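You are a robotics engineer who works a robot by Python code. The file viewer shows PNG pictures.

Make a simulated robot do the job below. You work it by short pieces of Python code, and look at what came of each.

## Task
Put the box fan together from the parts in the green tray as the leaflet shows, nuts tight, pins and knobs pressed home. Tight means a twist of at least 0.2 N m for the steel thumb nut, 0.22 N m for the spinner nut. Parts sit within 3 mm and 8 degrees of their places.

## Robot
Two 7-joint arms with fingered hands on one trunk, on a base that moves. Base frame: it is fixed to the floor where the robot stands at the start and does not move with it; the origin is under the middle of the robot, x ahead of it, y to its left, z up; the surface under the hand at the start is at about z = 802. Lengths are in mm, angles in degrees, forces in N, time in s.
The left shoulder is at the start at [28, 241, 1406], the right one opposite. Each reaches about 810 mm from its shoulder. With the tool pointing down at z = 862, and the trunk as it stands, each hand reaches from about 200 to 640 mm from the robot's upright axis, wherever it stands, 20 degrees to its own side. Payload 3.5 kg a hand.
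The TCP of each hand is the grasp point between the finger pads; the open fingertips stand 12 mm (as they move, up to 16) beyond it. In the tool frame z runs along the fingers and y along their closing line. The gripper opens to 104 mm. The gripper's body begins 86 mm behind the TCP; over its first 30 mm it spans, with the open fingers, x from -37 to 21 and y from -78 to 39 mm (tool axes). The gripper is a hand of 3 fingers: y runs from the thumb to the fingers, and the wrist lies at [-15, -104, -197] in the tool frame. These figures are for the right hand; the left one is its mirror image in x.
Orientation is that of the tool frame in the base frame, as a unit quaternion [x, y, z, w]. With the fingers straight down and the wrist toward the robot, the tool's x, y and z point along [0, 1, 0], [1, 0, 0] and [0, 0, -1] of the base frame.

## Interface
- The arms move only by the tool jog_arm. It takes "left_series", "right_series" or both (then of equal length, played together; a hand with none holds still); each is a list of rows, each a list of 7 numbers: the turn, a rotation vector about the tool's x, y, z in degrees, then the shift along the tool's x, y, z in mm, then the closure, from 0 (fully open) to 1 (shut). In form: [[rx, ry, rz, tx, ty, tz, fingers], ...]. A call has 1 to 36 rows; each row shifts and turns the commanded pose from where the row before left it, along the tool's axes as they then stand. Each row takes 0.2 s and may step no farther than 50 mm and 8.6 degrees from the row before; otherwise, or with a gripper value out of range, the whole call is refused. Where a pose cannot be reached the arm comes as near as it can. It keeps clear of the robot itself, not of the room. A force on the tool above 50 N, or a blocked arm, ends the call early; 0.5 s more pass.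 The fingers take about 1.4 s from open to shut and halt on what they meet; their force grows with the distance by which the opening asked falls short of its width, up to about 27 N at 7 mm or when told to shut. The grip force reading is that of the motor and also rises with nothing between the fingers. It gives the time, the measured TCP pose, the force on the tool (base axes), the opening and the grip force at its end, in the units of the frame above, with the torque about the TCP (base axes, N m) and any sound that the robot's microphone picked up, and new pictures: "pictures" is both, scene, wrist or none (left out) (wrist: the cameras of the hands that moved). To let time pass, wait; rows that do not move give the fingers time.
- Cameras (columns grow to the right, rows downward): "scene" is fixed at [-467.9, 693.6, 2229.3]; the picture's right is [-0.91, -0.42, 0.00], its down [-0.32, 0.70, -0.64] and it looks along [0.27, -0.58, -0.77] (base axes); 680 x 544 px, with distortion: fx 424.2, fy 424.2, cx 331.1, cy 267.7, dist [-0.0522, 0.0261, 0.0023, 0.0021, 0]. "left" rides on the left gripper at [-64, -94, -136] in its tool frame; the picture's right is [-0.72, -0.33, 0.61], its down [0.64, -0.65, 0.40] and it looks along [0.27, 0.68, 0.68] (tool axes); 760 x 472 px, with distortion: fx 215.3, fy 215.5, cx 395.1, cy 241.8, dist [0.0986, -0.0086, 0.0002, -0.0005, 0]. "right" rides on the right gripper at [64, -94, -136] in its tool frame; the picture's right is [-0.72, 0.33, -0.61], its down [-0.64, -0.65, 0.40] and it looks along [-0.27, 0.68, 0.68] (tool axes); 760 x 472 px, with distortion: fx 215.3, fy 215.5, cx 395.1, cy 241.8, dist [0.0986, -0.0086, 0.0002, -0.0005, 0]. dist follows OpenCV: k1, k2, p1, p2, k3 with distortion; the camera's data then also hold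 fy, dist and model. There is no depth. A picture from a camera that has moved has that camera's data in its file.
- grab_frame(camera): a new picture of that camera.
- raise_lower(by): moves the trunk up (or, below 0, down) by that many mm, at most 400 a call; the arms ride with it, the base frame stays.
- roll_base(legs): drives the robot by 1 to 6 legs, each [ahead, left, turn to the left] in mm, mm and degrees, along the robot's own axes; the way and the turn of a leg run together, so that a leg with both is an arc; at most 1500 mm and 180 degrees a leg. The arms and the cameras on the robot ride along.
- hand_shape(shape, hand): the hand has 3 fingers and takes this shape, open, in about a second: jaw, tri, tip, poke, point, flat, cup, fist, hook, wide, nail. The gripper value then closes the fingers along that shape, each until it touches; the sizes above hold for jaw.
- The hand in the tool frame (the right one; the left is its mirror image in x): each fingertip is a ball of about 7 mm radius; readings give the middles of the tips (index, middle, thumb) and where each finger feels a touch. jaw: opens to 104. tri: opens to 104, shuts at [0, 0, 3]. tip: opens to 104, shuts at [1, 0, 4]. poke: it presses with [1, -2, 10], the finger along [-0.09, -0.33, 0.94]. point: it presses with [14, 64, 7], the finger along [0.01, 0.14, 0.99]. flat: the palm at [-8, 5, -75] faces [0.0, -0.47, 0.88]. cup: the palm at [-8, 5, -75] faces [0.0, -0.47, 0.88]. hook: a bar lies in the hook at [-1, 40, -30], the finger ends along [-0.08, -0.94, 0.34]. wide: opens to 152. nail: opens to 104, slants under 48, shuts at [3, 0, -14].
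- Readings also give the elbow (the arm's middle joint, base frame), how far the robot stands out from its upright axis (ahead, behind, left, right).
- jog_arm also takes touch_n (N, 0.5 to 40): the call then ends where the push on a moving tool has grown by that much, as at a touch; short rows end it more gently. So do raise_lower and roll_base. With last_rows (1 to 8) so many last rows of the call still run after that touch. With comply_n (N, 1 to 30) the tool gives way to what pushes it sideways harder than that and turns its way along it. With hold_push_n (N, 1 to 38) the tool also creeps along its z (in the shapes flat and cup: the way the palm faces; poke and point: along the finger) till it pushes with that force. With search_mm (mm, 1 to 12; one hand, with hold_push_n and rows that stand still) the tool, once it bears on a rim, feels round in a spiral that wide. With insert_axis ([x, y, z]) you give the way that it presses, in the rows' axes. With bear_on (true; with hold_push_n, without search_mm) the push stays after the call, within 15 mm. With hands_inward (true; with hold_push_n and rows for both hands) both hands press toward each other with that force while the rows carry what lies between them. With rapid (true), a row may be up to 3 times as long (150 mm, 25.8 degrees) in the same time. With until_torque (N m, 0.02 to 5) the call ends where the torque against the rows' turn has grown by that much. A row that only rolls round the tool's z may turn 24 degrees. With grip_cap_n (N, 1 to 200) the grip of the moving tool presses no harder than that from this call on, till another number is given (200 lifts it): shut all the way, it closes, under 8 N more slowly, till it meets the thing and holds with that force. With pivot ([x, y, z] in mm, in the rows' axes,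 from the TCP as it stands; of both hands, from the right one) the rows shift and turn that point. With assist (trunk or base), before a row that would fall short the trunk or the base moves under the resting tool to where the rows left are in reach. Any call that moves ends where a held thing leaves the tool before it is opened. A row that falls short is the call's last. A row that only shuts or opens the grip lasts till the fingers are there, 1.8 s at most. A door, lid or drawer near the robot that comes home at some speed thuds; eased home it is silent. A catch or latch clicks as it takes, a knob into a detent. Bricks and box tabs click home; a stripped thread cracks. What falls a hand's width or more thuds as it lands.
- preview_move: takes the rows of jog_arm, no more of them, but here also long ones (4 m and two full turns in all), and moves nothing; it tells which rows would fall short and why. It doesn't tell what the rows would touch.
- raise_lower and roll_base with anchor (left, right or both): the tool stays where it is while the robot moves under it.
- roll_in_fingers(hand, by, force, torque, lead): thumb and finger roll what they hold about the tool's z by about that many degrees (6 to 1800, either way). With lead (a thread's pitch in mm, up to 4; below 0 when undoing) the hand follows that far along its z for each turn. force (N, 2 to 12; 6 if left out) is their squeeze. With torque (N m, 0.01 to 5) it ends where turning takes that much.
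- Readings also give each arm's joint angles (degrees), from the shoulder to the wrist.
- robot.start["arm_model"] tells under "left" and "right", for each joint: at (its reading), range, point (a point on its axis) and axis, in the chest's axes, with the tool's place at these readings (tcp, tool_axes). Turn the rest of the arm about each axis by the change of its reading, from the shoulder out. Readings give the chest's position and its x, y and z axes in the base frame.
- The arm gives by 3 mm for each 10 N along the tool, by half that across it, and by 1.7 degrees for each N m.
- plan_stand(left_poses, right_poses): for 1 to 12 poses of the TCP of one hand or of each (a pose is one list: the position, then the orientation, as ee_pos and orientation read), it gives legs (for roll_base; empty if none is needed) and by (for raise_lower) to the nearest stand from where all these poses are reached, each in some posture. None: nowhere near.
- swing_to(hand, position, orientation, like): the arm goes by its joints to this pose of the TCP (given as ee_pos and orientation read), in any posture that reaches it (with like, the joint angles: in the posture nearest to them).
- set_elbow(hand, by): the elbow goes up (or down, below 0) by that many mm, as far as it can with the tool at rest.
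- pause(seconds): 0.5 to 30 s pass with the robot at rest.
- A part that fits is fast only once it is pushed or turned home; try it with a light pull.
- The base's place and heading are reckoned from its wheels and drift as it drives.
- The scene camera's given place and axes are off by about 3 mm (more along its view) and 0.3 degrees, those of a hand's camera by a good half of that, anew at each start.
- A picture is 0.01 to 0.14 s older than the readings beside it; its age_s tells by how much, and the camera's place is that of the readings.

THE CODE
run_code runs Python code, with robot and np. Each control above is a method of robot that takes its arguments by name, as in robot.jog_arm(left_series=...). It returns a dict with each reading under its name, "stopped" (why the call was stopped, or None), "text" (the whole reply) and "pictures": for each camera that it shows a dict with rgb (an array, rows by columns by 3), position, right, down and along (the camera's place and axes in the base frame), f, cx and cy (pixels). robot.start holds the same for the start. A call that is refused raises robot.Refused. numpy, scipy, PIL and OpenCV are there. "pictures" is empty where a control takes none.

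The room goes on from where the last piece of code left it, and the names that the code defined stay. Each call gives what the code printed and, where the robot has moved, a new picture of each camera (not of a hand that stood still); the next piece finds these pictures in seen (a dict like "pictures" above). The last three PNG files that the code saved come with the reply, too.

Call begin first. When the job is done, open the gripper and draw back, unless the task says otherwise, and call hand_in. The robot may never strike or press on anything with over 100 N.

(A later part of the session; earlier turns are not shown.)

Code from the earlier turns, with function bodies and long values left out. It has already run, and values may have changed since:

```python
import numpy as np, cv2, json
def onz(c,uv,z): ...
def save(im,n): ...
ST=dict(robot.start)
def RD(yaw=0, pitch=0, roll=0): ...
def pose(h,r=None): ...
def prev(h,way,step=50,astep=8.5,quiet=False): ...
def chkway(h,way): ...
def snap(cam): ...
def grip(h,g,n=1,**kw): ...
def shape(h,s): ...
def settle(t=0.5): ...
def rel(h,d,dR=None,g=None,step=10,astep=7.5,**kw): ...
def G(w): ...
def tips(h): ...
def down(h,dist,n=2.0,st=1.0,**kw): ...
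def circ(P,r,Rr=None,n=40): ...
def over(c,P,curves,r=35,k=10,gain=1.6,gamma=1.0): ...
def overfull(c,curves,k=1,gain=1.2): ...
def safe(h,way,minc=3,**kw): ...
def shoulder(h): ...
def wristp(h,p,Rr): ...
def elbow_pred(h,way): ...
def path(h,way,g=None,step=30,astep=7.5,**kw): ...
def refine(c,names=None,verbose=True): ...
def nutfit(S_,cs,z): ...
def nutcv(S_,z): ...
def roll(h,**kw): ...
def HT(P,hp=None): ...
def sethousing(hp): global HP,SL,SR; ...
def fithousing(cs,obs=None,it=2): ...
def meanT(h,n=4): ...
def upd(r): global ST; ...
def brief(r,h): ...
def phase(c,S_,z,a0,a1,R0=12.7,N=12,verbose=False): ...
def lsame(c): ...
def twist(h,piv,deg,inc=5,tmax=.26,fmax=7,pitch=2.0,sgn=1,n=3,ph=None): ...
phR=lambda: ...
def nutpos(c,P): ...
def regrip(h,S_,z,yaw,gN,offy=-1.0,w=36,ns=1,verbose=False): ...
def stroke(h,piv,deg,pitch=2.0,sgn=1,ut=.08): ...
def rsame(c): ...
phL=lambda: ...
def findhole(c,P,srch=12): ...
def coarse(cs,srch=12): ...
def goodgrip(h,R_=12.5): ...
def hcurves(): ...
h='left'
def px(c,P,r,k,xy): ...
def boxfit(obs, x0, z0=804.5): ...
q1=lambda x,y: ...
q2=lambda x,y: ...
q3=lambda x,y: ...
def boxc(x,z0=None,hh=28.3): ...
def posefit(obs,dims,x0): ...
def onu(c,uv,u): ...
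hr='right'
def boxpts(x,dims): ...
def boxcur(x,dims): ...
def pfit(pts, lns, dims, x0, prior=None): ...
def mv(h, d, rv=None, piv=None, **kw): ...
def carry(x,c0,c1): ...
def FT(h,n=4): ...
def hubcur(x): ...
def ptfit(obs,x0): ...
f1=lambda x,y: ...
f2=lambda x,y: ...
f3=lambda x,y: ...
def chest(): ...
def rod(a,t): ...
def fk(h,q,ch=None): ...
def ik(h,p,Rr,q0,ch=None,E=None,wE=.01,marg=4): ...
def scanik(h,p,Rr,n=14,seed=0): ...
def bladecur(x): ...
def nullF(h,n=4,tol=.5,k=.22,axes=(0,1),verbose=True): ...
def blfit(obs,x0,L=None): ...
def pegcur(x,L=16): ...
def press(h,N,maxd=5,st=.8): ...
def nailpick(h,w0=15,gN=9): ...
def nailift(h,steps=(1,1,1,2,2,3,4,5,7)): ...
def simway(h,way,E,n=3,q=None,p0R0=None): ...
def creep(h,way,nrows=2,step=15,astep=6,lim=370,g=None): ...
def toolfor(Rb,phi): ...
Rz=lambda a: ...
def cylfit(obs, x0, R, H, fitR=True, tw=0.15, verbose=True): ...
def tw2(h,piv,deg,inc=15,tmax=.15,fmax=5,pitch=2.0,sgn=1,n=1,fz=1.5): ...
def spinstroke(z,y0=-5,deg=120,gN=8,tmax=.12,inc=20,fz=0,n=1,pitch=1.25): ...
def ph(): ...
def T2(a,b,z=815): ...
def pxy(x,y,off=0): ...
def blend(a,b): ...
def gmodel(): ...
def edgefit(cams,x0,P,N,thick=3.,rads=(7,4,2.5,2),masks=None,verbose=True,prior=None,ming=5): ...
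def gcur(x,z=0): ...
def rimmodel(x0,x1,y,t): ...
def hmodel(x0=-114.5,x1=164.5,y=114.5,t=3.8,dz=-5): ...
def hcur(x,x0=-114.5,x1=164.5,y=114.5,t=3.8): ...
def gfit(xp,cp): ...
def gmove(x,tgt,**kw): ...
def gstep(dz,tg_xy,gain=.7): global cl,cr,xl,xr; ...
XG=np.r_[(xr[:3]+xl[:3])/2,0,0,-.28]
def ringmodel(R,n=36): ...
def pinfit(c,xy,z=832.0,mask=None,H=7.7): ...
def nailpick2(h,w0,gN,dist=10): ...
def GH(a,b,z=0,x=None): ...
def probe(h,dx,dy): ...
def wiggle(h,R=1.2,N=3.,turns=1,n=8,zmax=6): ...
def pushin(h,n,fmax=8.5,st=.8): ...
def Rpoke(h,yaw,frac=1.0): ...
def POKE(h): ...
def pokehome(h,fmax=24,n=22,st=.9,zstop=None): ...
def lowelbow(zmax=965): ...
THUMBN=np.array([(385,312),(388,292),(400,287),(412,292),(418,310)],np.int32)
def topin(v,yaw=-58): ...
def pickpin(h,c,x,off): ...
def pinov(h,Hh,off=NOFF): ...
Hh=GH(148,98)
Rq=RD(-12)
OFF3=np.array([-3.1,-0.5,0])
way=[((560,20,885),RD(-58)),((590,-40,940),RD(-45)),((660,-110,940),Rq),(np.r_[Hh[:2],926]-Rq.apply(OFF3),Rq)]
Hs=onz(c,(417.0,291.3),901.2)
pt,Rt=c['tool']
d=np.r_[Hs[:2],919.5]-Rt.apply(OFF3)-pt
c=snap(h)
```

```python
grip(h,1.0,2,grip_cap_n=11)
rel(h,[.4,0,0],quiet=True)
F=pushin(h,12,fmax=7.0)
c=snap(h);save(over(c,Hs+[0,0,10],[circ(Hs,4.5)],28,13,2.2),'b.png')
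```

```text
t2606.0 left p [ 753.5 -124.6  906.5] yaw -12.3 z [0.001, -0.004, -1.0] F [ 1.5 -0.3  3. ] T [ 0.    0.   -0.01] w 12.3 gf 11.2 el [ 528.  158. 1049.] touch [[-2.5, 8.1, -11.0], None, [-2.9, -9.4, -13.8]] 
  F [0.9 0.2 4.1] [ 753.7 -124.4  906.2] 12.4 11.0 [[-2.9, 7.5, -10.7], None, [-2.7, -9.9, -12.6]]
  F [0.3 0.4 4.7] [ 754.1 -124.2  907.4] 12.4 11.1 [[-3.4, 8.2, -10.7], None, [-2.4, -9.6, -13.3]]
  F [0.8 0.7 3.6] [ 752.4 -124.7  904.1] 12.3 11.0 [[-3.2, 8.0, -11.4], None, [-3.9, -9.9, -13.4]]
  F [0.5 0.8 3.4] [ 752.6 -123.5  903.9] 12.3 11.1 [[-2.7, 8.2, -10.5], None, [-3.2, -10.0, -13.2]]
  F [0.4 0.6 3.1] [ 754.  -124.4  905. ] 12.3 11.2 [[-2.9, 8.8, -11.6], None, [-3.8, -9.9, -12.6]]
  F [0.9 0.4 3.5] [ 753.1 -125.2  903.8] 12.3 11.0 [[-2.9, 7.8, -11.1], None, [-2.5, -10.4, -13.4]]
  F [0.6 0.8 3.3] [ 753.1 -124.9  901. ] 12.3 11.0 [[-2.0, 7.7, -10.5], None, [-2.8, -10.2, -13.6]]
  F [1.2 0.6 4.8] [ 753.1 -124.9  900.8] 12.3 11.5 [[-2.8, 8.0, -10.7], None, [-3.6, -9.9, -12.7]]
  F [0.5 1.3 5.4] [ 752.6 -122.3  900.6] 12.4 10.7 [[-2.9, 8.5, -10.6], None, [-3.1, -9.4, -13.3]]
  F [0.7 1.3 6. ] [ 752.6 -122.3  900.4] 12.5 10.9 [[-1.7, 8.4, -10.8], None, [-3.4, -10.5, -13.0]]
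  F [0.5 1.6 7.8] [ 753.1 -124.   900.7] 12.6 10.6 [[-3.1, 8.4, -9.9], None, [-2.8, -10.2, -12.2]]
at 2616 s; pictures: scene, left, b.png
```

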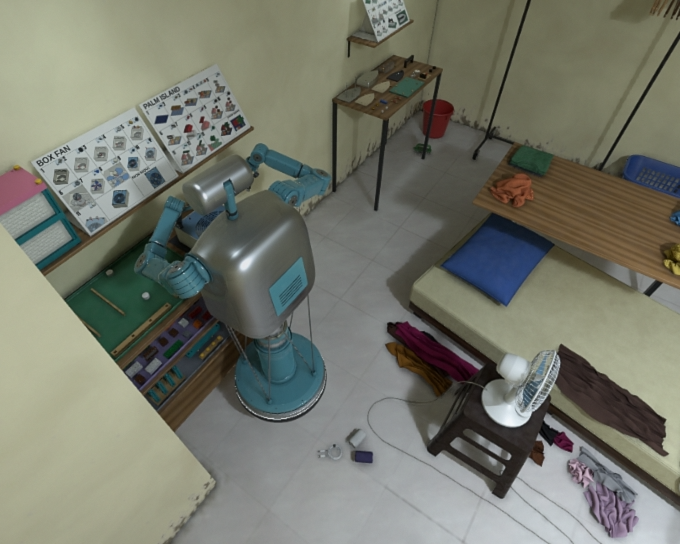

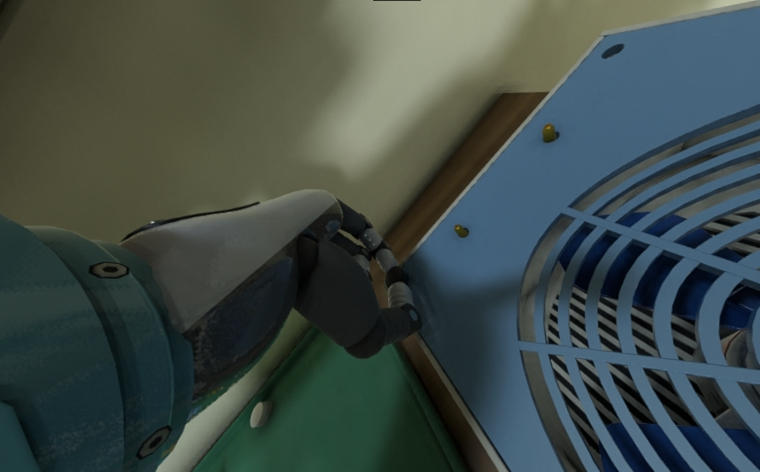

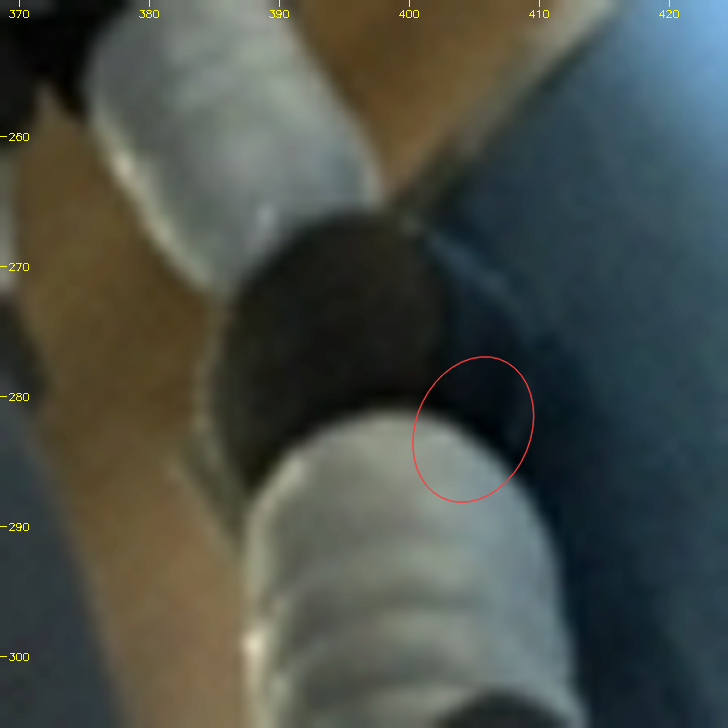

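```python
rel(h,[0,0.3,2.4],step=2.5,quiet=True)
grip(h,G(28),2);rel(h,[0,0,30],step=8)
p,Rr=pose(h)
safe(h,[(p+[-20,4,14],None)],step=8)
settle(.6);c=snap(h)
x=pinfit(c,Hs[:2],z=914.5,mask=THUMBN);print(x)
save(over(c,Hs+[0,0,8],[circ(x[:3],8.5),circ(x[:3]-[0,0,7.7],8.5)],28,13,2.2),'a.png')
P3=(x[:2]+Hs[:2])/2
Rq=Rpoke(h,-25)
way=[(np.r_[P3,942]-Rq.apply(POKE(h)),Rq),(np.r_[P3,930]-Rq.apply(POKE(h)),Rq)]
print(prev(h,way+[(np.r_[P3,901]-Rq.apply(POKE(h)),Rq)]),chkway(h,way))
```

```text
t2617.9 left p [ 752.8 -124.   900.3] yaw -12.3 z [0.001, -0.004, -1.0] F [0.1 0.1 1.3] T [-0.03  0.05  0.01] w 28.1 gf 0.0 el [ 529.  158. 1047.]  
t2619.1 left p [ 753.7 -123.1  928.8] yaw -12.3 z [0.001, -0.004, -1.0] F [ 0.2 -0.2  0.9] T [ 0.01 -0.02 -0.02] w 28.2 gf 0.1 el [ 533.  157. 1052.]  
t2620.2 left p [ 732.7 -119.9  943.3] yaw -12.3 z [0.001, -0.004, -1.0] F [-0.8 -0.9 -0.5] T [-0.05 -0.01 -0.03] w 28.2 gf 0.0 el [ 532.  163. 1057.]  
fit [ 751.26 -127.71  914.5 ] rot [ 0.  0. -0.] n [41] med 0.21
[ 751.26 -127.71  914.5     0.      0.     -0.  ]
True 20.30631198945541
at 2621 s; pictures: scene, left, a.png
```

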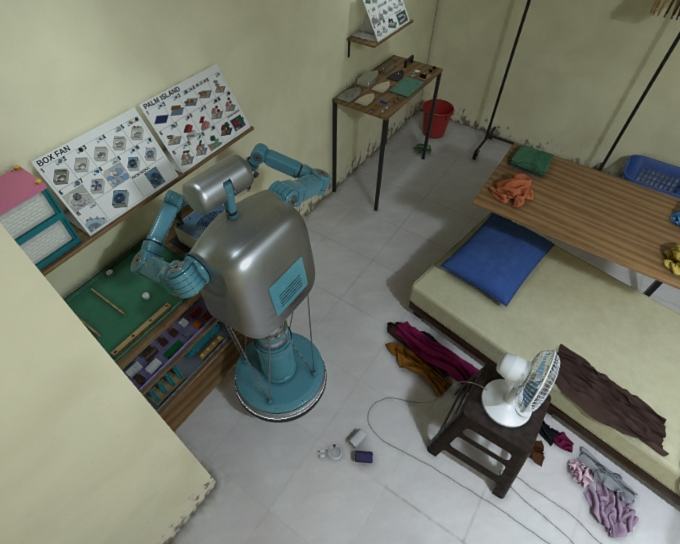

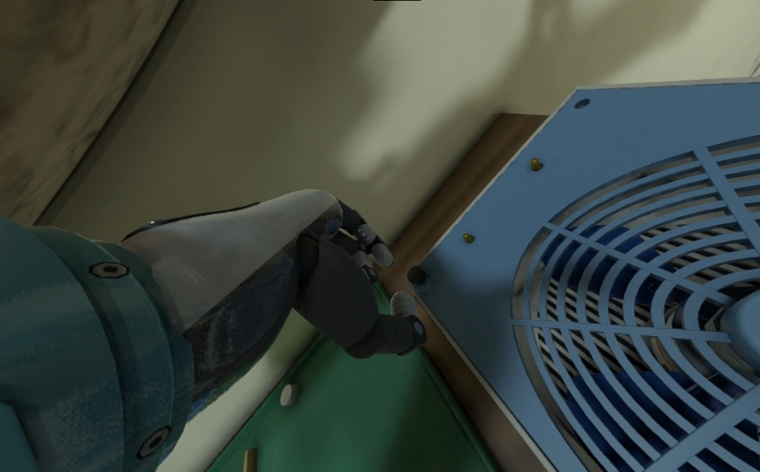

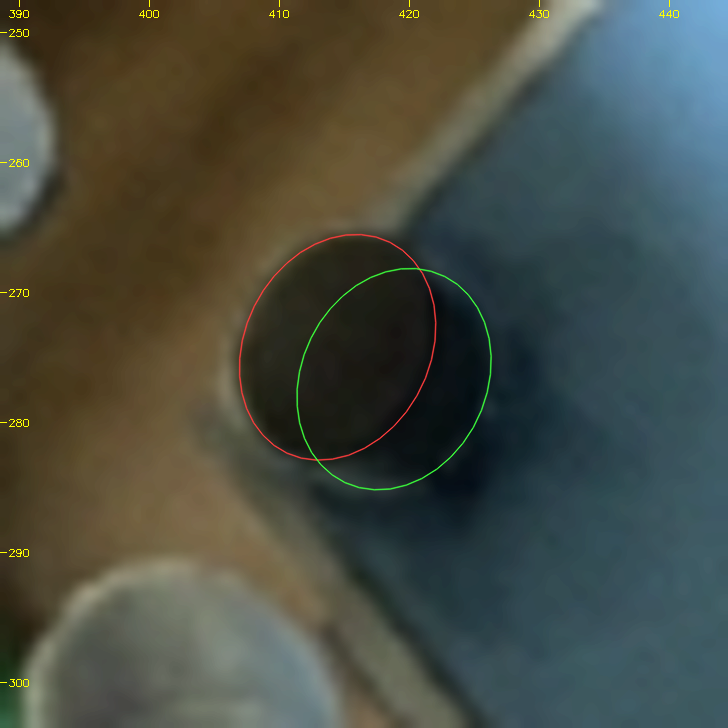

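```python
def pokeat(h,P,yaw,ztop,fmax=19,n=24,hover=16):
    Rq=Rpoke(h,yaw);P=np.array(P[:2])-1.2*np.array([np.cos(np.radians(yaw)),np.sin(np.radians(yaw))])
    way=[(np.r_[P,ztop+hover+10]-Rq.apply(POKE(h)),Rq),(np.r_[P,ztop+hover]-Rq.apply(POKE(h)),Rq)]
    safe(h,way,step=8,astep=5)
    p,Rr=pose(h);d=np.r_[P,ztop+5.5]-Rr.apply(POKE(h))-p;print(d);rel(h,d,step=4)
    settle(.6);c=snap(h);tips(h);return c
shape(h,'poke')
c=pokeat(h,P3,-25,914.5)
save(over(c,np.r_[P3,915],[circ(np.r_[P3,914.5],8.5)],28,13,2.2),'a.png')
p,Rr=pose(h);e=(p+Rr.apply(POKE(h)))[:2]-P3;print(e)
if np.hypot(*e)<3:
    down(h,9,2.5,.8);hist=pokehome(h,fmax=19,n=26)
    c=snap(h);save(over(c,np.r_[P3,910],[circ(np.r_[P3,909],8.5),circ(np.r_[P3,901.3],8.5)],28,13,2.2),'b.png')
```

```text
t2624.2 left p [ 749.4 -124.8  940.5] yaw -23.7 z [0.26, -0.217, -0.941] F [-0.4  0.2 -0.2] T [ 0.    0.   -0.02] w 0.3 gf 0.1 el [ 510.  221. 1022.]  
[  0.19   0.14 -10.53]
t2625.2 left p [ 749.2 -124.9  930.8] yaw -23.7 z [0.26, -0.217, -0.941] F [0.8 0.4 0.5] T [ 0.04 -0.01 -0.01] w 0.3 gf 0.0 el [ 511.  222. 1017.]  
  tips [[-2.6, -0.3, 2.9], [9.0, -3.5, -47.9], [-5.7, -2.8, -41.0]]
[-1.49  0.43]
t2628.3 left p [ 749.9 -124.   926.1] yaw -23.7 z [0.26, -0.217, -0.941] F [-1.   0.   0.3] T [ 0.03 -0.03  0.04] w 0.3 gf 0.1 el [ 507.  222. 1016.] touch [[-1.2, 1.3, 10.3], None, None] STOP:stopped in row 10 (left hand): the force on the tool changed by as much as was asked; the commanded pose now l
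  F [-0.  -0.   1.7] tcp [ 749.9 -124.1  926.3] tip [ 749.3 -126.5  924.2] [[-1.1, 1.2, 10.2], None, None]
  F [ 1.2 -0.3  3. ] tcp [ 750.5 -123.9  925.7] tip [ 741.7 -124.7  925. ] [[-1.6, -8.1, 7.2], None, None]
  F [ 0.8 -0.9  4.3] tcp [ 750.8 -124.   925.6] tip [ 741.9 -124.8  924.9] [[-2.7, -7.6, 6.7], None, None]
  F [ 0.3 -0.5  5.1] tcp [ 750.2 -125.   924.3] tip [ 739.7 -124.4  922.9] [[-5.0, -8.9, 6.7], None, None]
  F [0.3 0.1 6.8] tcp [ 750.2 -123.9  925.1] tip [ 739.7 -123.3  923.6] [[-4.5, -7.7, 6.8], None, None]
  F [0.9 0.3 7.1] tcp [ 750.3 -124.   925. ] tip [ 740.7 -123.6  923. ] [[-2.7, -8.6, 5.7], None, None]
  F [0.2 0.5 8.8] tcp [ 750. -124.  925.] tip [ 740.4 -123.7  923. ] [[-2.9, -8.4, 7.3], None, None]
  F [-1.1 -0.1 10. ] tcp [ 749.9 -123.9  924.8] tip [ 739.9 -124.7  923.4] [[-2.8, -7.5, 7.6], None, None]
  F [ 0.2  0.7 11.7] tcp [ 750.6 -123.6  923.9] tip [ 740.7 -122.9  922.4] [[-2.9, -9.3, 5.9], None, None]
  F [-0.2  0.5 11.9] tcp [ 751.  -123.5  923.9] tip [ 741.1 -122.8  922.4] [[-4.1, -9.2, 5.9], None, None]
  F [-0.1  0.8 12.9] tcp [ 750.9 -123.6  923.5] tip [ 741.  -123.   921.9] [[-3.0, -8.8, 6.6], None, None]
  F [-0.1  1.1 13.7] tcp [ 750.8 -123.6  923.8] tip [ 739.9 -123.4  922.4] [[-2.8, -9.0, 5.9], None, None]
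  F [-1.1  1.1 15.1] tcp [ 749.4 -124.5  924.7] tip [ 739.1 -125.2  922.3] [[-2.6, -8.5, 7.0], None, None]
  F [-1.6  0.9 15.9] tcp [ 749.5 -124.5  924.6] tip [ 739.8 -125.   923.5] [[-2.7, -8.1, 5.4], None, None]
  F [-1.4  0.9 16.9] tcp [ 749.7 -124.5  924.3] tip [ 741.3 -124.5  923.2] [[-3.1, -7.6, 6.4], None, None]
  F [-0.5  0.7 17.4] tcp [ 749.4 -123.6  924.8] tip [ 738.8 -122.2  923.3] [[-2.2, -9.6, 5.7], None, None]
  F [ 0.8  0.8 18.6] tcp [ 749.2 -123.5  924.5] tip [ 739.3 -123.3  923.4] [[-2.9, -8.7, 6.1], None, None]
  F [ 0.7  0.9 20. ] tcp [ 749.3 -123.5  924.3] tip [ 739.3 -122.9  924. ] [[-2.8, -8.8, 5.1], None, None]
at 2647 s; pictures: scene, left, a.png, b.png
```

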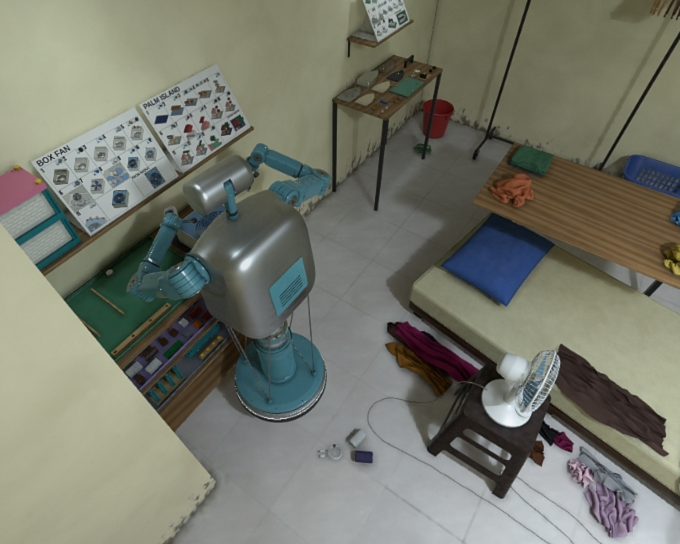

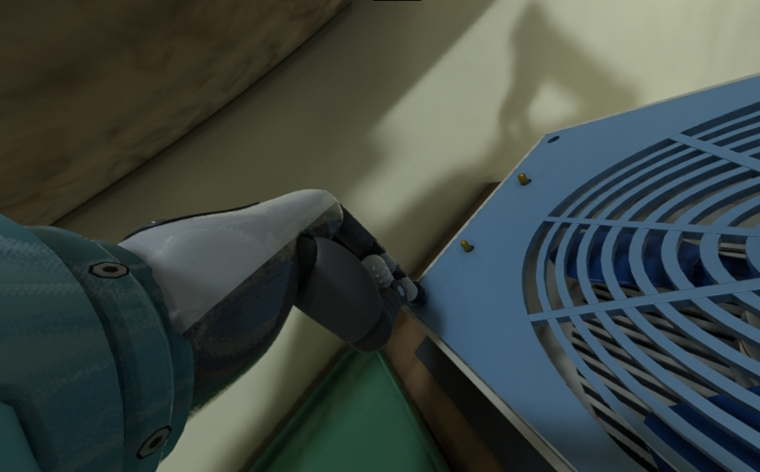

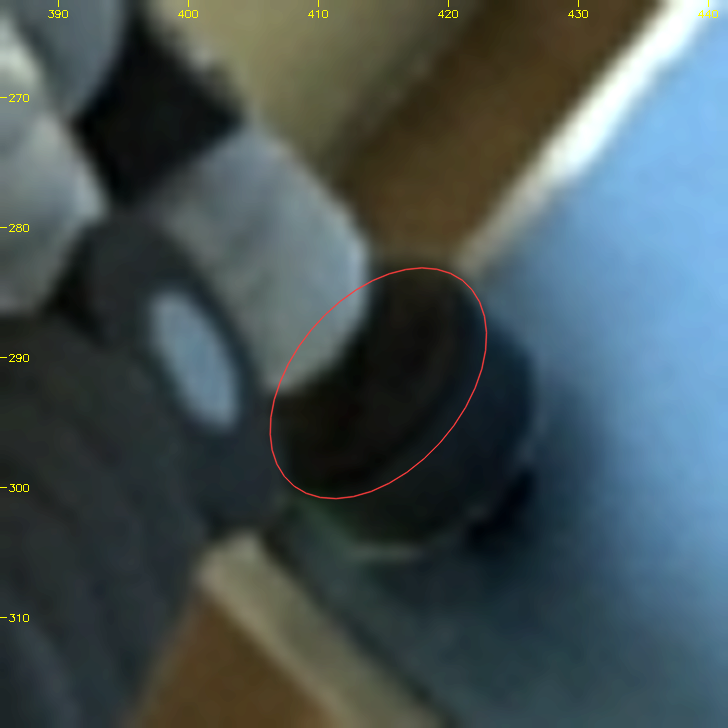

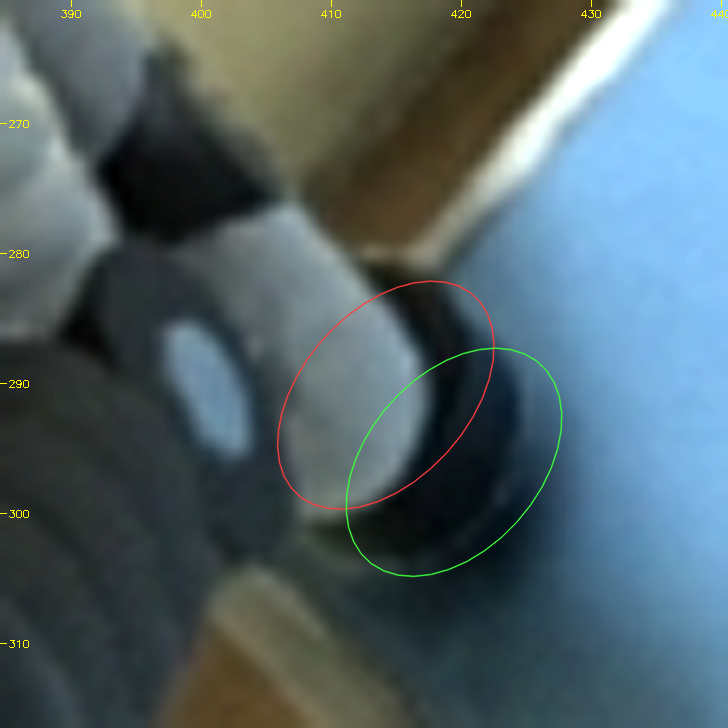

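```python
rel(h,[0,0,13],step=3);settle(.8);tips(h);brief(ST,h)
c=snap(h)
save(over(c,np.r_[P3,912],[circ(np.r_[P3,913],8.5),circ(np.r_[P3,901.3],8.5)],28,13,2.2),'a.png')
save(overfull(c,gcur(XG),2),'b.png')
```

```text
t2648.1 left p [ 749.2 -123.9  924.9] yaw -23.8 z [0.259, -0.218, -0.941] F [-0.6 -0.7  3.3] T [-0.02  0.04  0.01] w 0.3 gf 0.0 el [ 506.  224. 1013.] touch [[-4.4, -7.3, 8.6], None, None] 
  tips [[-4.0, -6.8, -0.1], [9.0, -3.5, -47.9], [-5.7, -2.8, -41.0]]
t2648.9 left p [ 748.9 -124.   925. ] yaw -23.8 z [0.259, -0.218, -0.941] F [-1.1  0.1  3.9] T [0.   0.05 0.01] w 0.3 gf 0.0 el [ 506.  224. 1013.] touch [[-4.1, -6.3, 8.0], None, None]
at 2649 s; pictures: scene, a.png, b.png
```

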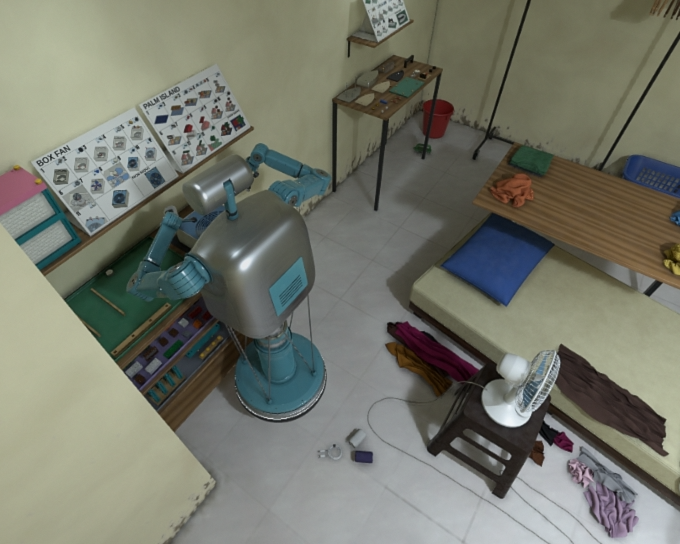

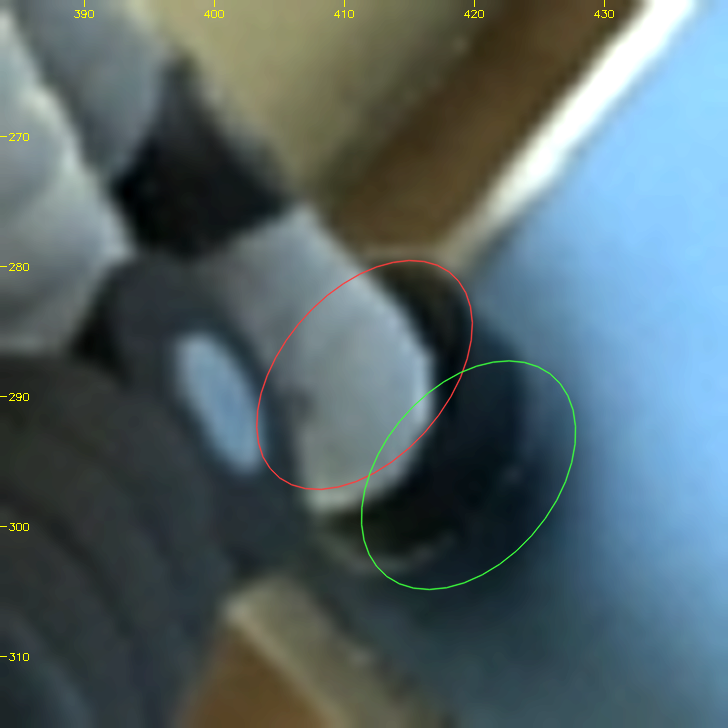

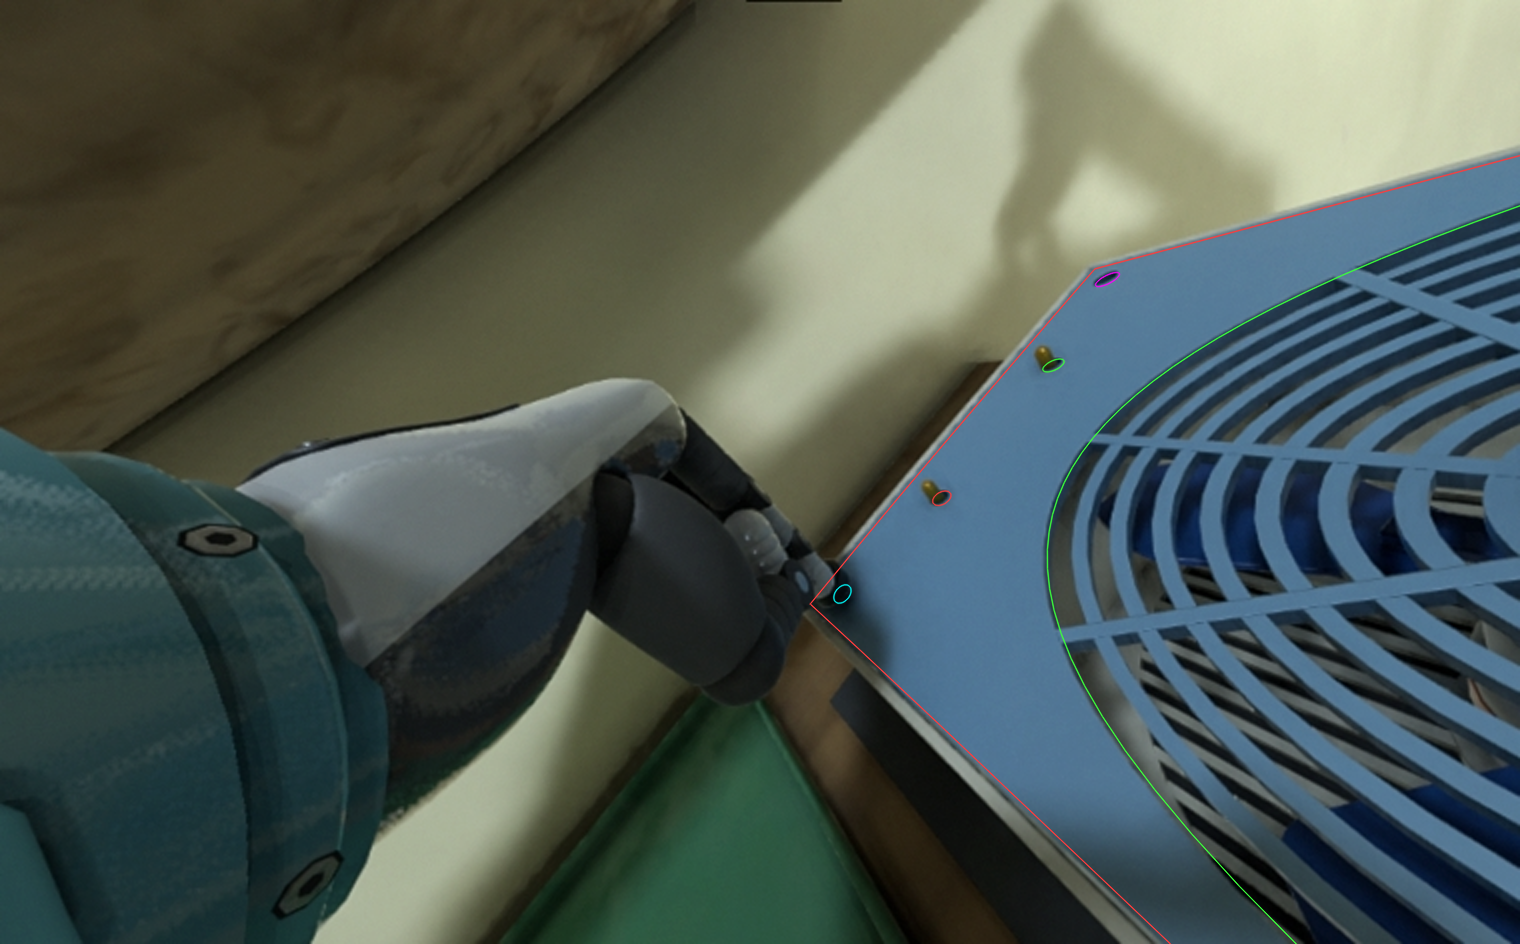

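```python
rel(h,[0,0,10],step=3);settle(.8);tips(h)
c=snap(h);x=pinfit(c,P3,z=914.,mask=None)
hd=np.array([np.cos(np.radians(-25)),np.sin(np.radians(-25)),0])
p,Rr=pose(h);d=np.r_[P3,920]+2.2*hd-Rr.apply(POKE(h))-p;print(d);rel(h,d,step=3);settle(.6);tips(h)
c=snap(h);save(over(c,np.r_[P3,912],[circ(np.r_[P3,914],8.5),circ(np.r_[P3,901.3],8.5)],28,13,2.2),'a.png')
down(h,9,2.5,.8);hist=pokehome(h,fmax=7,n=8)
c=snap(h);save(over(c,np.r_[P3,912],[circ(np.r_[P3,914],8.5),circ(np.r_[P3,901.3],8.5)],28,13,2.2),'b.png')
```

```text
t2650.2 left p [ 750.7 -122.5  932.8] yaw -24.0 z [0.261, -0.217, -0.941] F [-0.5 -0.7  0.1] T [0.   0.03 0.  ] w 0.3 gf 0.0 el [ 507.  224. 1017.]  
  tips [[-2.3, -0.7, 3.8], [9.0, -3.5, -47.9], [-5.7, -2.8, -41.0]]
fit [ 751.26 -126.77  914.  ] rot [-0.  0.  0.] n [43] med 0.32
[ 2.05 -3.57 -2.42]
t2651.6 left p [ 750.6 -127.7  930.7] yaw -24.0 z [0.261, -0.217, -0.941] F [1.  0.1 0.7] T [-0.04  0.    0.02] w 0.3 gf 0.1 el [ 507.  218. 1018.]  
  tips [[-2.3, -0.7, 3.8], [9.0, -3.5, -47.9], [-5.7, -2.8, -41.0]]
t2655.2 left p [ 751.9 -126.8  924.9] yaw -24.0 z [0.261, -0.217, -0.941] F [ 0.5 -0.3  1. ] T [ 0.03 -0.04  0.02] w 0.3 gf 0.1 el [ 508.  218. 1010.] touch [[-0.8, -0.2, 9.1], None, None] STOP:stopped in row 12 (left hand): the force on the tool changed by as much as was asked; the commanded pose now l
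  F [ 0.7 -0.   1.6] tcp [ 752.3 -126.8  924.4] tip [ 751.8 -129.5  921.8] [[-1.8, -2.5, 8.0], None, None]
  F [-1.4 -0.1  2.9] tcp [ 751.9 -127.5  923.8] tip [ 752.1 -130.3  921.3] [[-1.1, -0.4, 9.9], None, None]
  F [-0.  -0.1  4. ] tcp [ 752.3 -127.5  923.7] tip [ 753.5 -129.9  921.2] [[-0.7, -0.5, 8.3], None, None]
  F [ 0.9 -0.3  5. ] tcp [ 752.4 -127.6  923.6] tip [ 752.6 -130.1  921.4] [[-1.4, 0.7, 9.4], None, None]
  F [ 0.7 -0.   5.2] tcp [ 752.4 -127.6  923.6] tip [ 752.6 -130.1  921.4] [[-1.6, 0.5, 8.9], None, None]
  F [ 1.  -0.8  6.3] tcp [ 752.1 -127.5  923.4] tip [ 752.4 -130.4  920.9] [[-0.3, 1.3, 9.3], None, None]
  F [ 0.5 -0.1  7.8] tcp [ 752.4 -127.7  923.3] tip [ 752.9 -129.7  920.4] [[-1.3, 1.0, 9.7], None, None]
at 2662 s; pictures: scene, left, a.png, b.png
```

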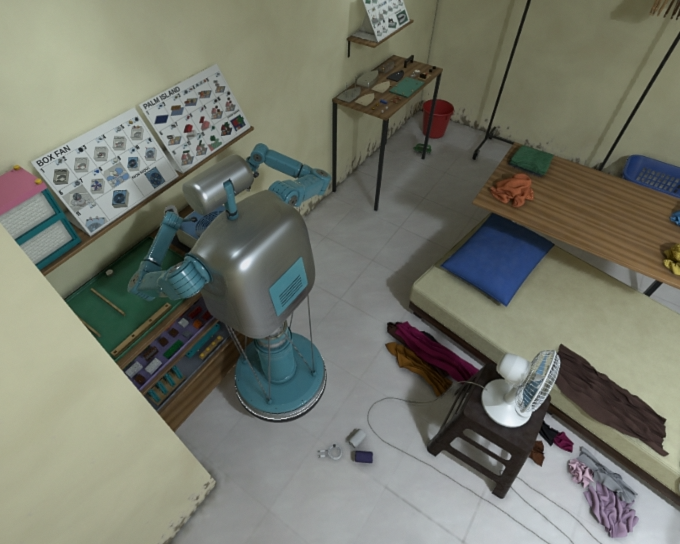

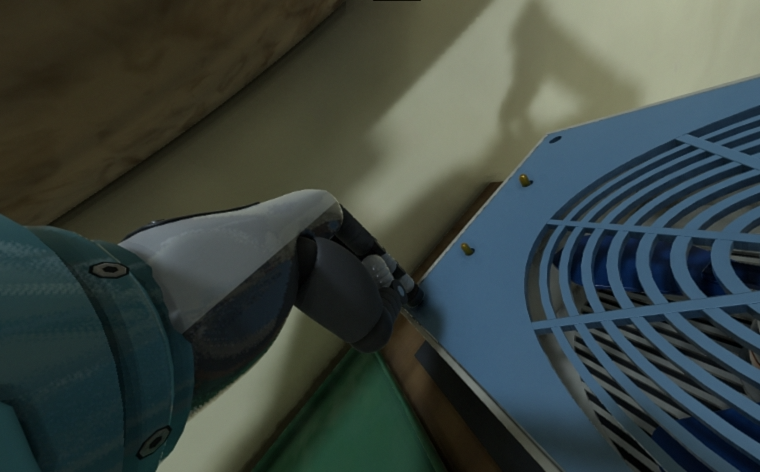

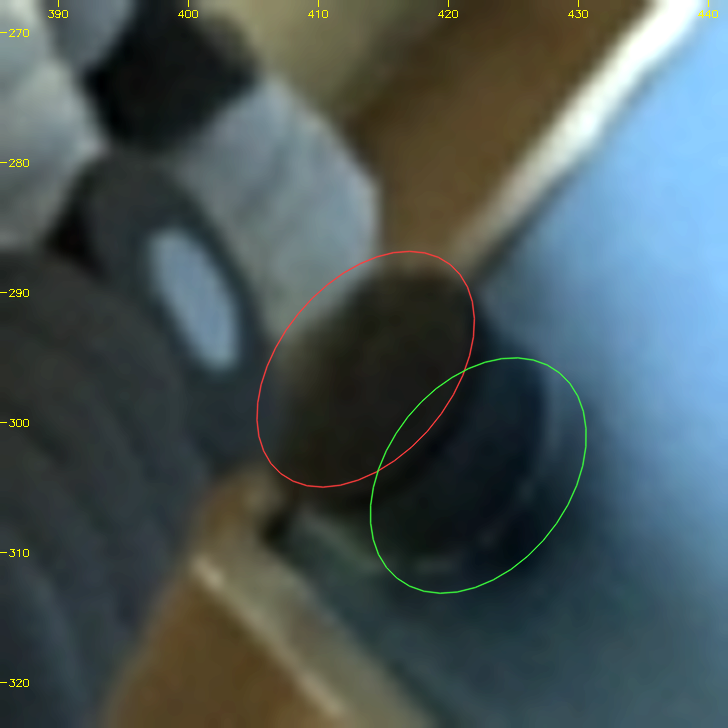

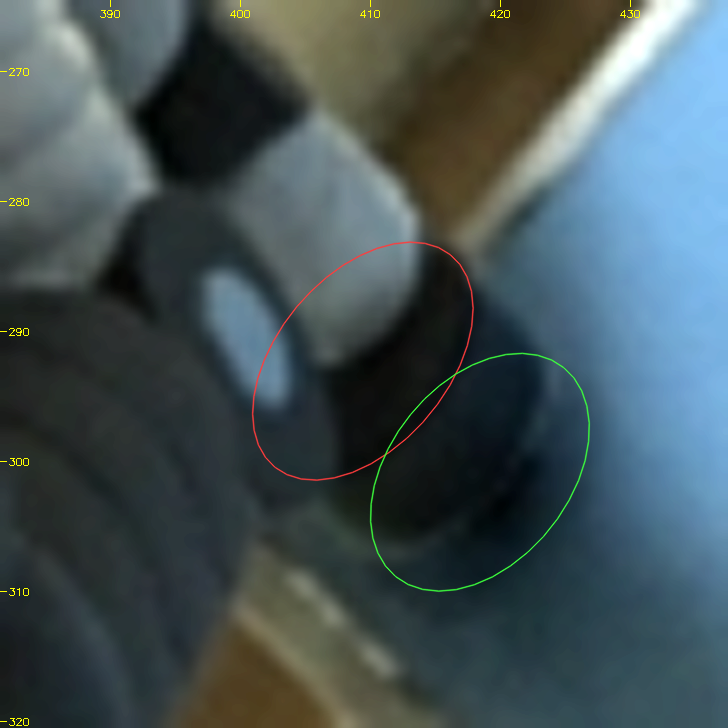

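```python
hist=pokehome(h,fmax=20,n=20)
c=snap(h);save(over(c,np.r_[P3,910],[circ(np.r_[P3,909],8.5),circ(np.r_[P3,901.3],8.5)],28,13,2.2),'b.png')
```

```text
F [ 0.7 -0.2  8. ] tcp [ 752.4 -127.7  923.3] tip [ 752.9 -129.7  920.4] [[-0.8, 0.7, 8.6], None, None]
  F [ 0.9 -0.8  9. ] tcp [ 753.  -127.8  923.7] tip [ 753.2 -130.8  922.2] [[-1.8, -0.4, 8.5], None, None]
  F [-0.9 -0.1  9.6] tcp [ 751.6 -127.4  922.2] tip [ 753.8 -129.9  918.8] [[-0.8, -0.4, 8.1], None, None]
  F [-2.1 -0.1 10. ] tcp [ 751.7 -127.4  921.8] tip [ 754.5 -131.4  919.4] [[-0.5, 0.6, 7.5], None, None]
  F [-2.   0.2 10.7] tcp [ 751.7 -126.2  922.5] tip [ 754.5 -130.2  920.1] [[-1.5, 1.0, 8.4], None, None]
  F [-1.5 -0.3 11.4] tcp [ 751.3 -126.   922.4] tip [ 754.1 -129.9  920. ] [[-0.6, 1.7, 6.8], None, None]
  F [-0.8 -0.1 13.8] tcp [ 752.1 -127.9  922.4] tip [ 754.9 -131.9  919.7] [[-1.0, 1.7, 7.1], None, None]
  F [-0.6 -0.4 14.6] tcp [ 752.1 -127.8  922.3] tip [ 754.8 -131.8  919.6] [[-1.1, 2.4, 8.2], None, None]
  F [ 0.4 -0.4 14.6] tcp [ 753.  -127.   922.8] tip [ 754.5 -130.3  920.5] [[-1.0, 1.7, 7.6], None, None]
    !! heard: snap
  F [-0.4  0.1 11.8] tcp [ 752.8 -127.4  918.8] tip [ 754.5 -130.7  917.1] [[-0.5, -0.1, 6.9], None, None]
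  F [-2.1  1.4 13.1] tcp [ 752.6 -127.4  918.6] tip [ 754.1 -130.9  915.3] [[-1.4, 1.6, 8.2], None, None]
  F [-2.2  1.1 13.4] tcp [ 750.7 -126.9  918.1] tip [ 753.3 -130.5  915.3] [[-1.2, 2.2, 7.7], None, None]
  F [-2.1  1.4 15.7] tcp [ 750.6 -127.   917.9] tip [ 753.3 -130.6  915.2] [[-1.4, 2.2, 7.0], None, None]
  F [-2.3  1.6 16.8] tcp [ 750.7 -127.1  917.9] tip [ 753.4 -130.7  915.2] [[-0.4, 1.8, 7.4], None, None]
  F [-1.9  1.2 18.2] tcp [ 750.5 -127.   917.8] tip [ 753.2 -130.5  915.1] [[-1.1, 2.0, 7.8], None, None]
  F [-1.3  0.7 19.6] tcp [ 750.  -127.   917.5] tip [ 754.  -131.7  915.5] [[-0.9, 3.6, 7.5], None, None]
  F [-0.7  1.1 21.2] tcp [ 751.4 -127.3  917.7] tip [ 754.6 -131.5  915.1] [[-0.8, 1.9, 6.0], None, None]
at 2679 s; pictures: scene, left, b.png
```

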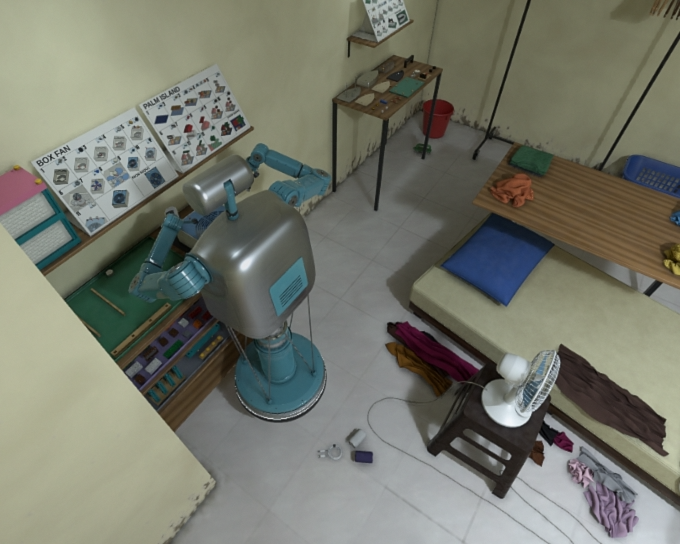

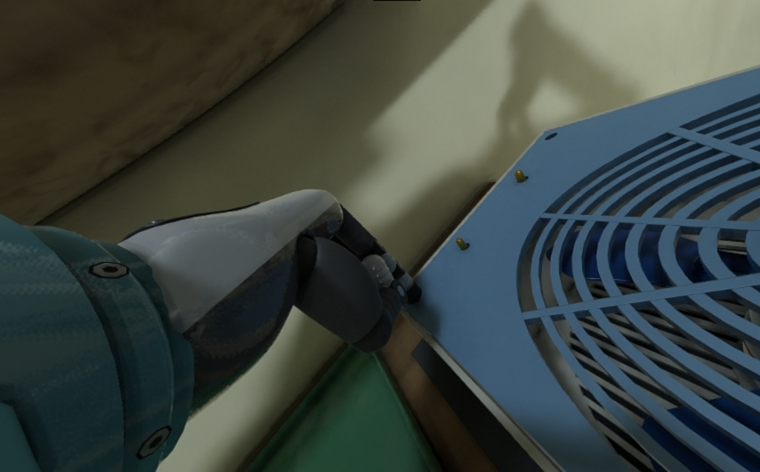

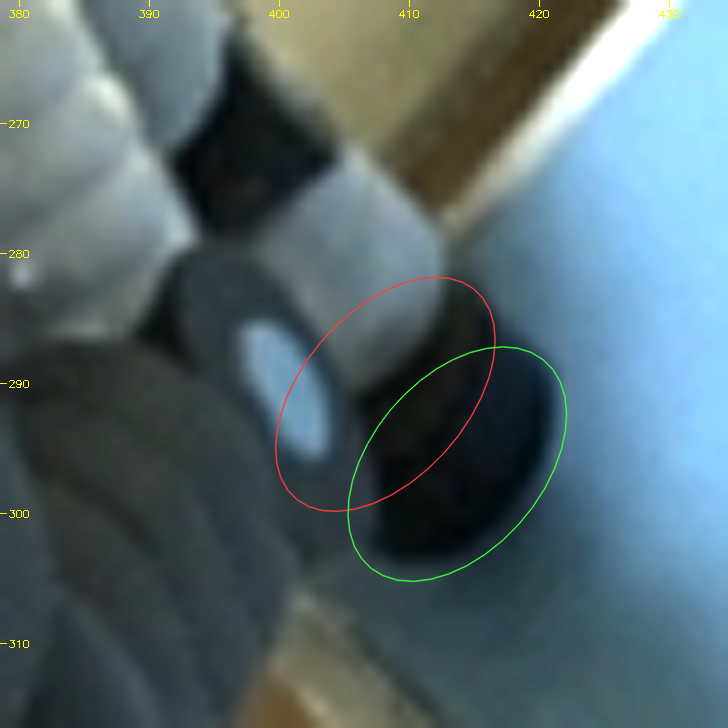

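```python
rel(h,[0,0,16],step=3,quiet=True);rel(h,[-6,2,22],step=8)
settle(.5);c=snap(h)
save(over(c,np.r_[P3,906],[circ(np.r_[P3,909],8.5),circ(np.r_[P3,901.3],8.5)],28,13,2.2),'b.png')
way=[((660,-60,950),RD(-30))]
print(prev(h,way),chkway(h,way))
creep(h,way,3,20,7,378);lowelbow(975)
shape(h,'tri');grip(h,G(50),1,grip_cap_n=4,quiet=True)
way=[((650,60,910),RD(-30)),((636,170,880),RD(-25))]
print(prev(h,way),chkway(h,way))
creep(h,way,3,16,6,372)
settle(.6);cK1=snap(h)
```

```text
t2681.8 left p [ 747.2 -123.2  942.1] yaw -23.9 z [0.261, -0.216, -0.941] F [ 0.7  1.  -0.5] T [-0.01 -0.   -0.03] w 0.3 gf 0.0 el [ 508.  220. 1020.]  
True 51.017142389036366
   [701. -93. 945.] el [ 514.  243. 1030.] [ 64.  16. -64. 108.  27. -79.  48.]
   [658. -62. 950.] el [ 515.  259. 1041.] [ 66.  19. -63. 114.  37. -90.  46.]
  elbow [477. 208. 978.]
True 67.58558363045233
   [655. -19. 936.] el [468. 251. 978.] [ 48.  17. -45. 119.  29. -97.  29.]
   [652.  22. 924.] el [444. 287. 971.] [ 44.  24. -41. 122.  32. -94.  26.]
   [649.  62. 909.] el [418. 324. 970.] [ 40.  31. -37. 125.  35. -89.  24.]
   [645. 103. 898.] el [390. 356. 976.] [ 34.  38. -32. 126.  38. -85.  22.]
   [640. 144. 887.] el [362. 383. 984.] [ 28.  44. -27. 127.  41. -80.  21.]
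   lowered [350. 348. 951.]
   [636. 171. 880.] el [334. 361. 955.] [ 19.  38. -14. 127.  40. -83.  10.]
at 2696 s; pictures: scene, left, b.png
```

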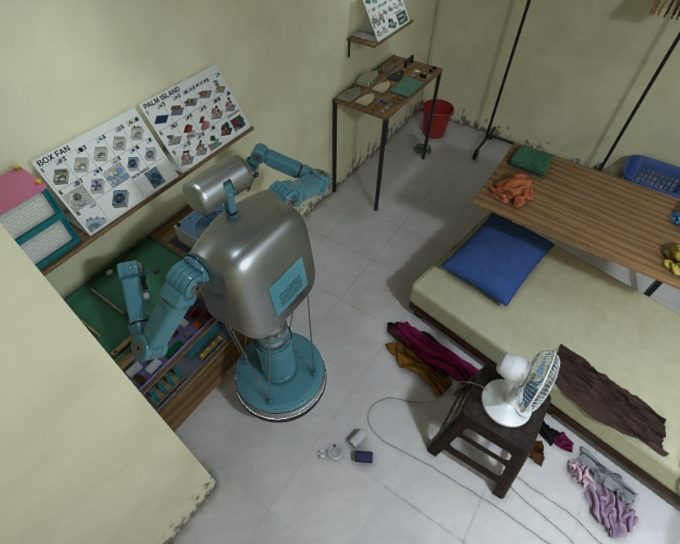

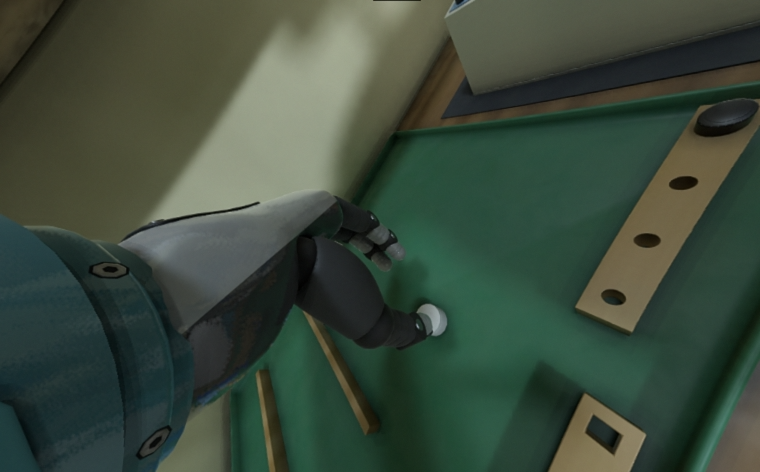

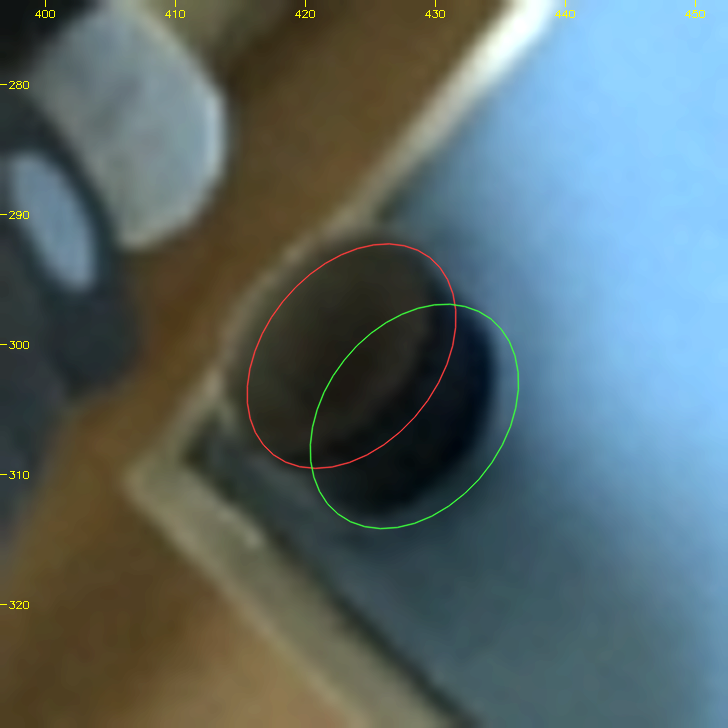

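```python
NOFFR=np.array([2.7,-0.6,0]);P=np.array([536.3,-12.8])
def clrh(p,Rr,hh):
    sx=1 if hh=='right' else -1
    sp=[((-15*sx,-104,-197),50),((-12*sx,-68,-148),38),((64*sx,-94,-136),22),((-5*sx,-20,-110),30),((0,-50,-90),28),((8*sx,-45,-45),20),((0,25,-80),20),((0,50,-30),18)]
    m=1e9
    for q,rad in sp:
        Pq=np.array(p)+Rr.apply(q)
        d=np.linalg.norm([max(0,486-Pq[0],Pq[0]-767),max(0,-340-Pq[1],Pq[1]+110),max(0,Pq[2]-910)])-rad
        m=min(m,d)
    return m
for yw in (25,35,45,55,65):
    Rq=RD(yw)
    way=[((600,-300,960),RD(40)),((550,-100,960),Rq),(np.r_[P,940],Rq),(np.r_[P,815]-Rq.apply(NOFFR),Rq)]
    print(yw,prev(hr,way),round(chkway(hr,way)),round(clrh(np.r_[P,818],Rq,hr)))
```

```text
25 True 84 43
35 True 84 36
45 True 84 31
55 True 84 28
65 True 84 24
at 2696 s; pictures: scene
```

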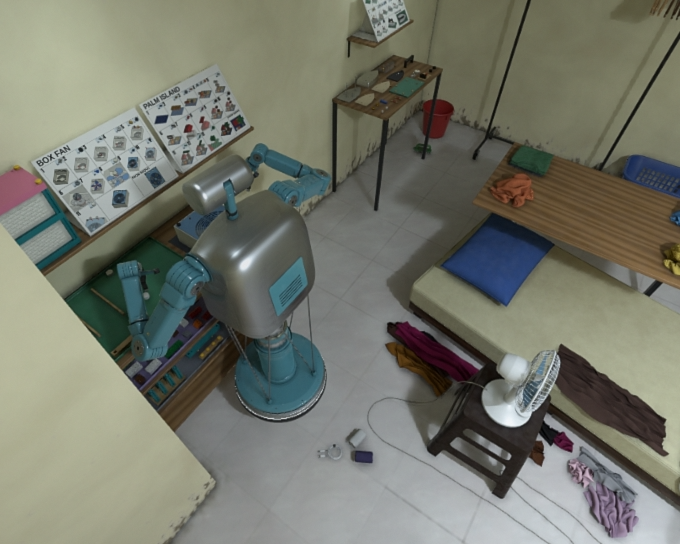

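```python
Rq=RD(45)
creep(hr,[((600,-300,965),RD(38)),((550,-100,965),Rq)],5,20,7,378)
shape(hr,'nail');grip(hr,G(28),1,grip_cap_n=4,quiet=True)
creep(hr,[(np.r_[P,945],Rq),(np.r_[P,880]-Rq.apply(NOFFR),Rq)],3,16,6,378)
brief(ST,hr)
```

```text
[ 615. -353.  960.] el [ 319. -564. 1053.] [ 20.  62.  -4. 129.  69. -77.   6.]
   [ 590. -265.  966.] el [ 367. -532. 1024.] [ 34.  52. -20. 138.  62. -86.  16.]
   [ 568. -173.  967.] el [ 427. -464.  996.] [ 44.  37. -36. 142.  50. -97.  26.]
   [ 550. -100.  966.] el [ 461. -400.  988.] [  50.   24.  -49.  140.   41. -103.   34.]
   [544. -57. 955.] el [ 470. -361.  982.] [  50.   16.  -56.  136.   34. -103.   36.]
   [536. -13. 945.] el [ 490. -333.  991.] [  55.   12.  -64.  130.   32. -100.   42.]
   [538. -14. 905.] el [ 481. -356.  990.] [ 54.  16. -70. 128.  29. -92.  44.]
   [538. -14. 880.] el [ 469. -360.  980.] [ 52.  17. -72. 126.  25. -88.  43.]
t2708.5 right p [538.3 -13.7 879.6] yaw 45.3 z [-0.001, 0.003, -1.0] F [-0.3  0.3 -0.7] T [ 0.04  0.03 -0.01] w 28.7 gf 0.1 el [ 469. -360.  980.]
at 2708 s; pictures: scene, right
```

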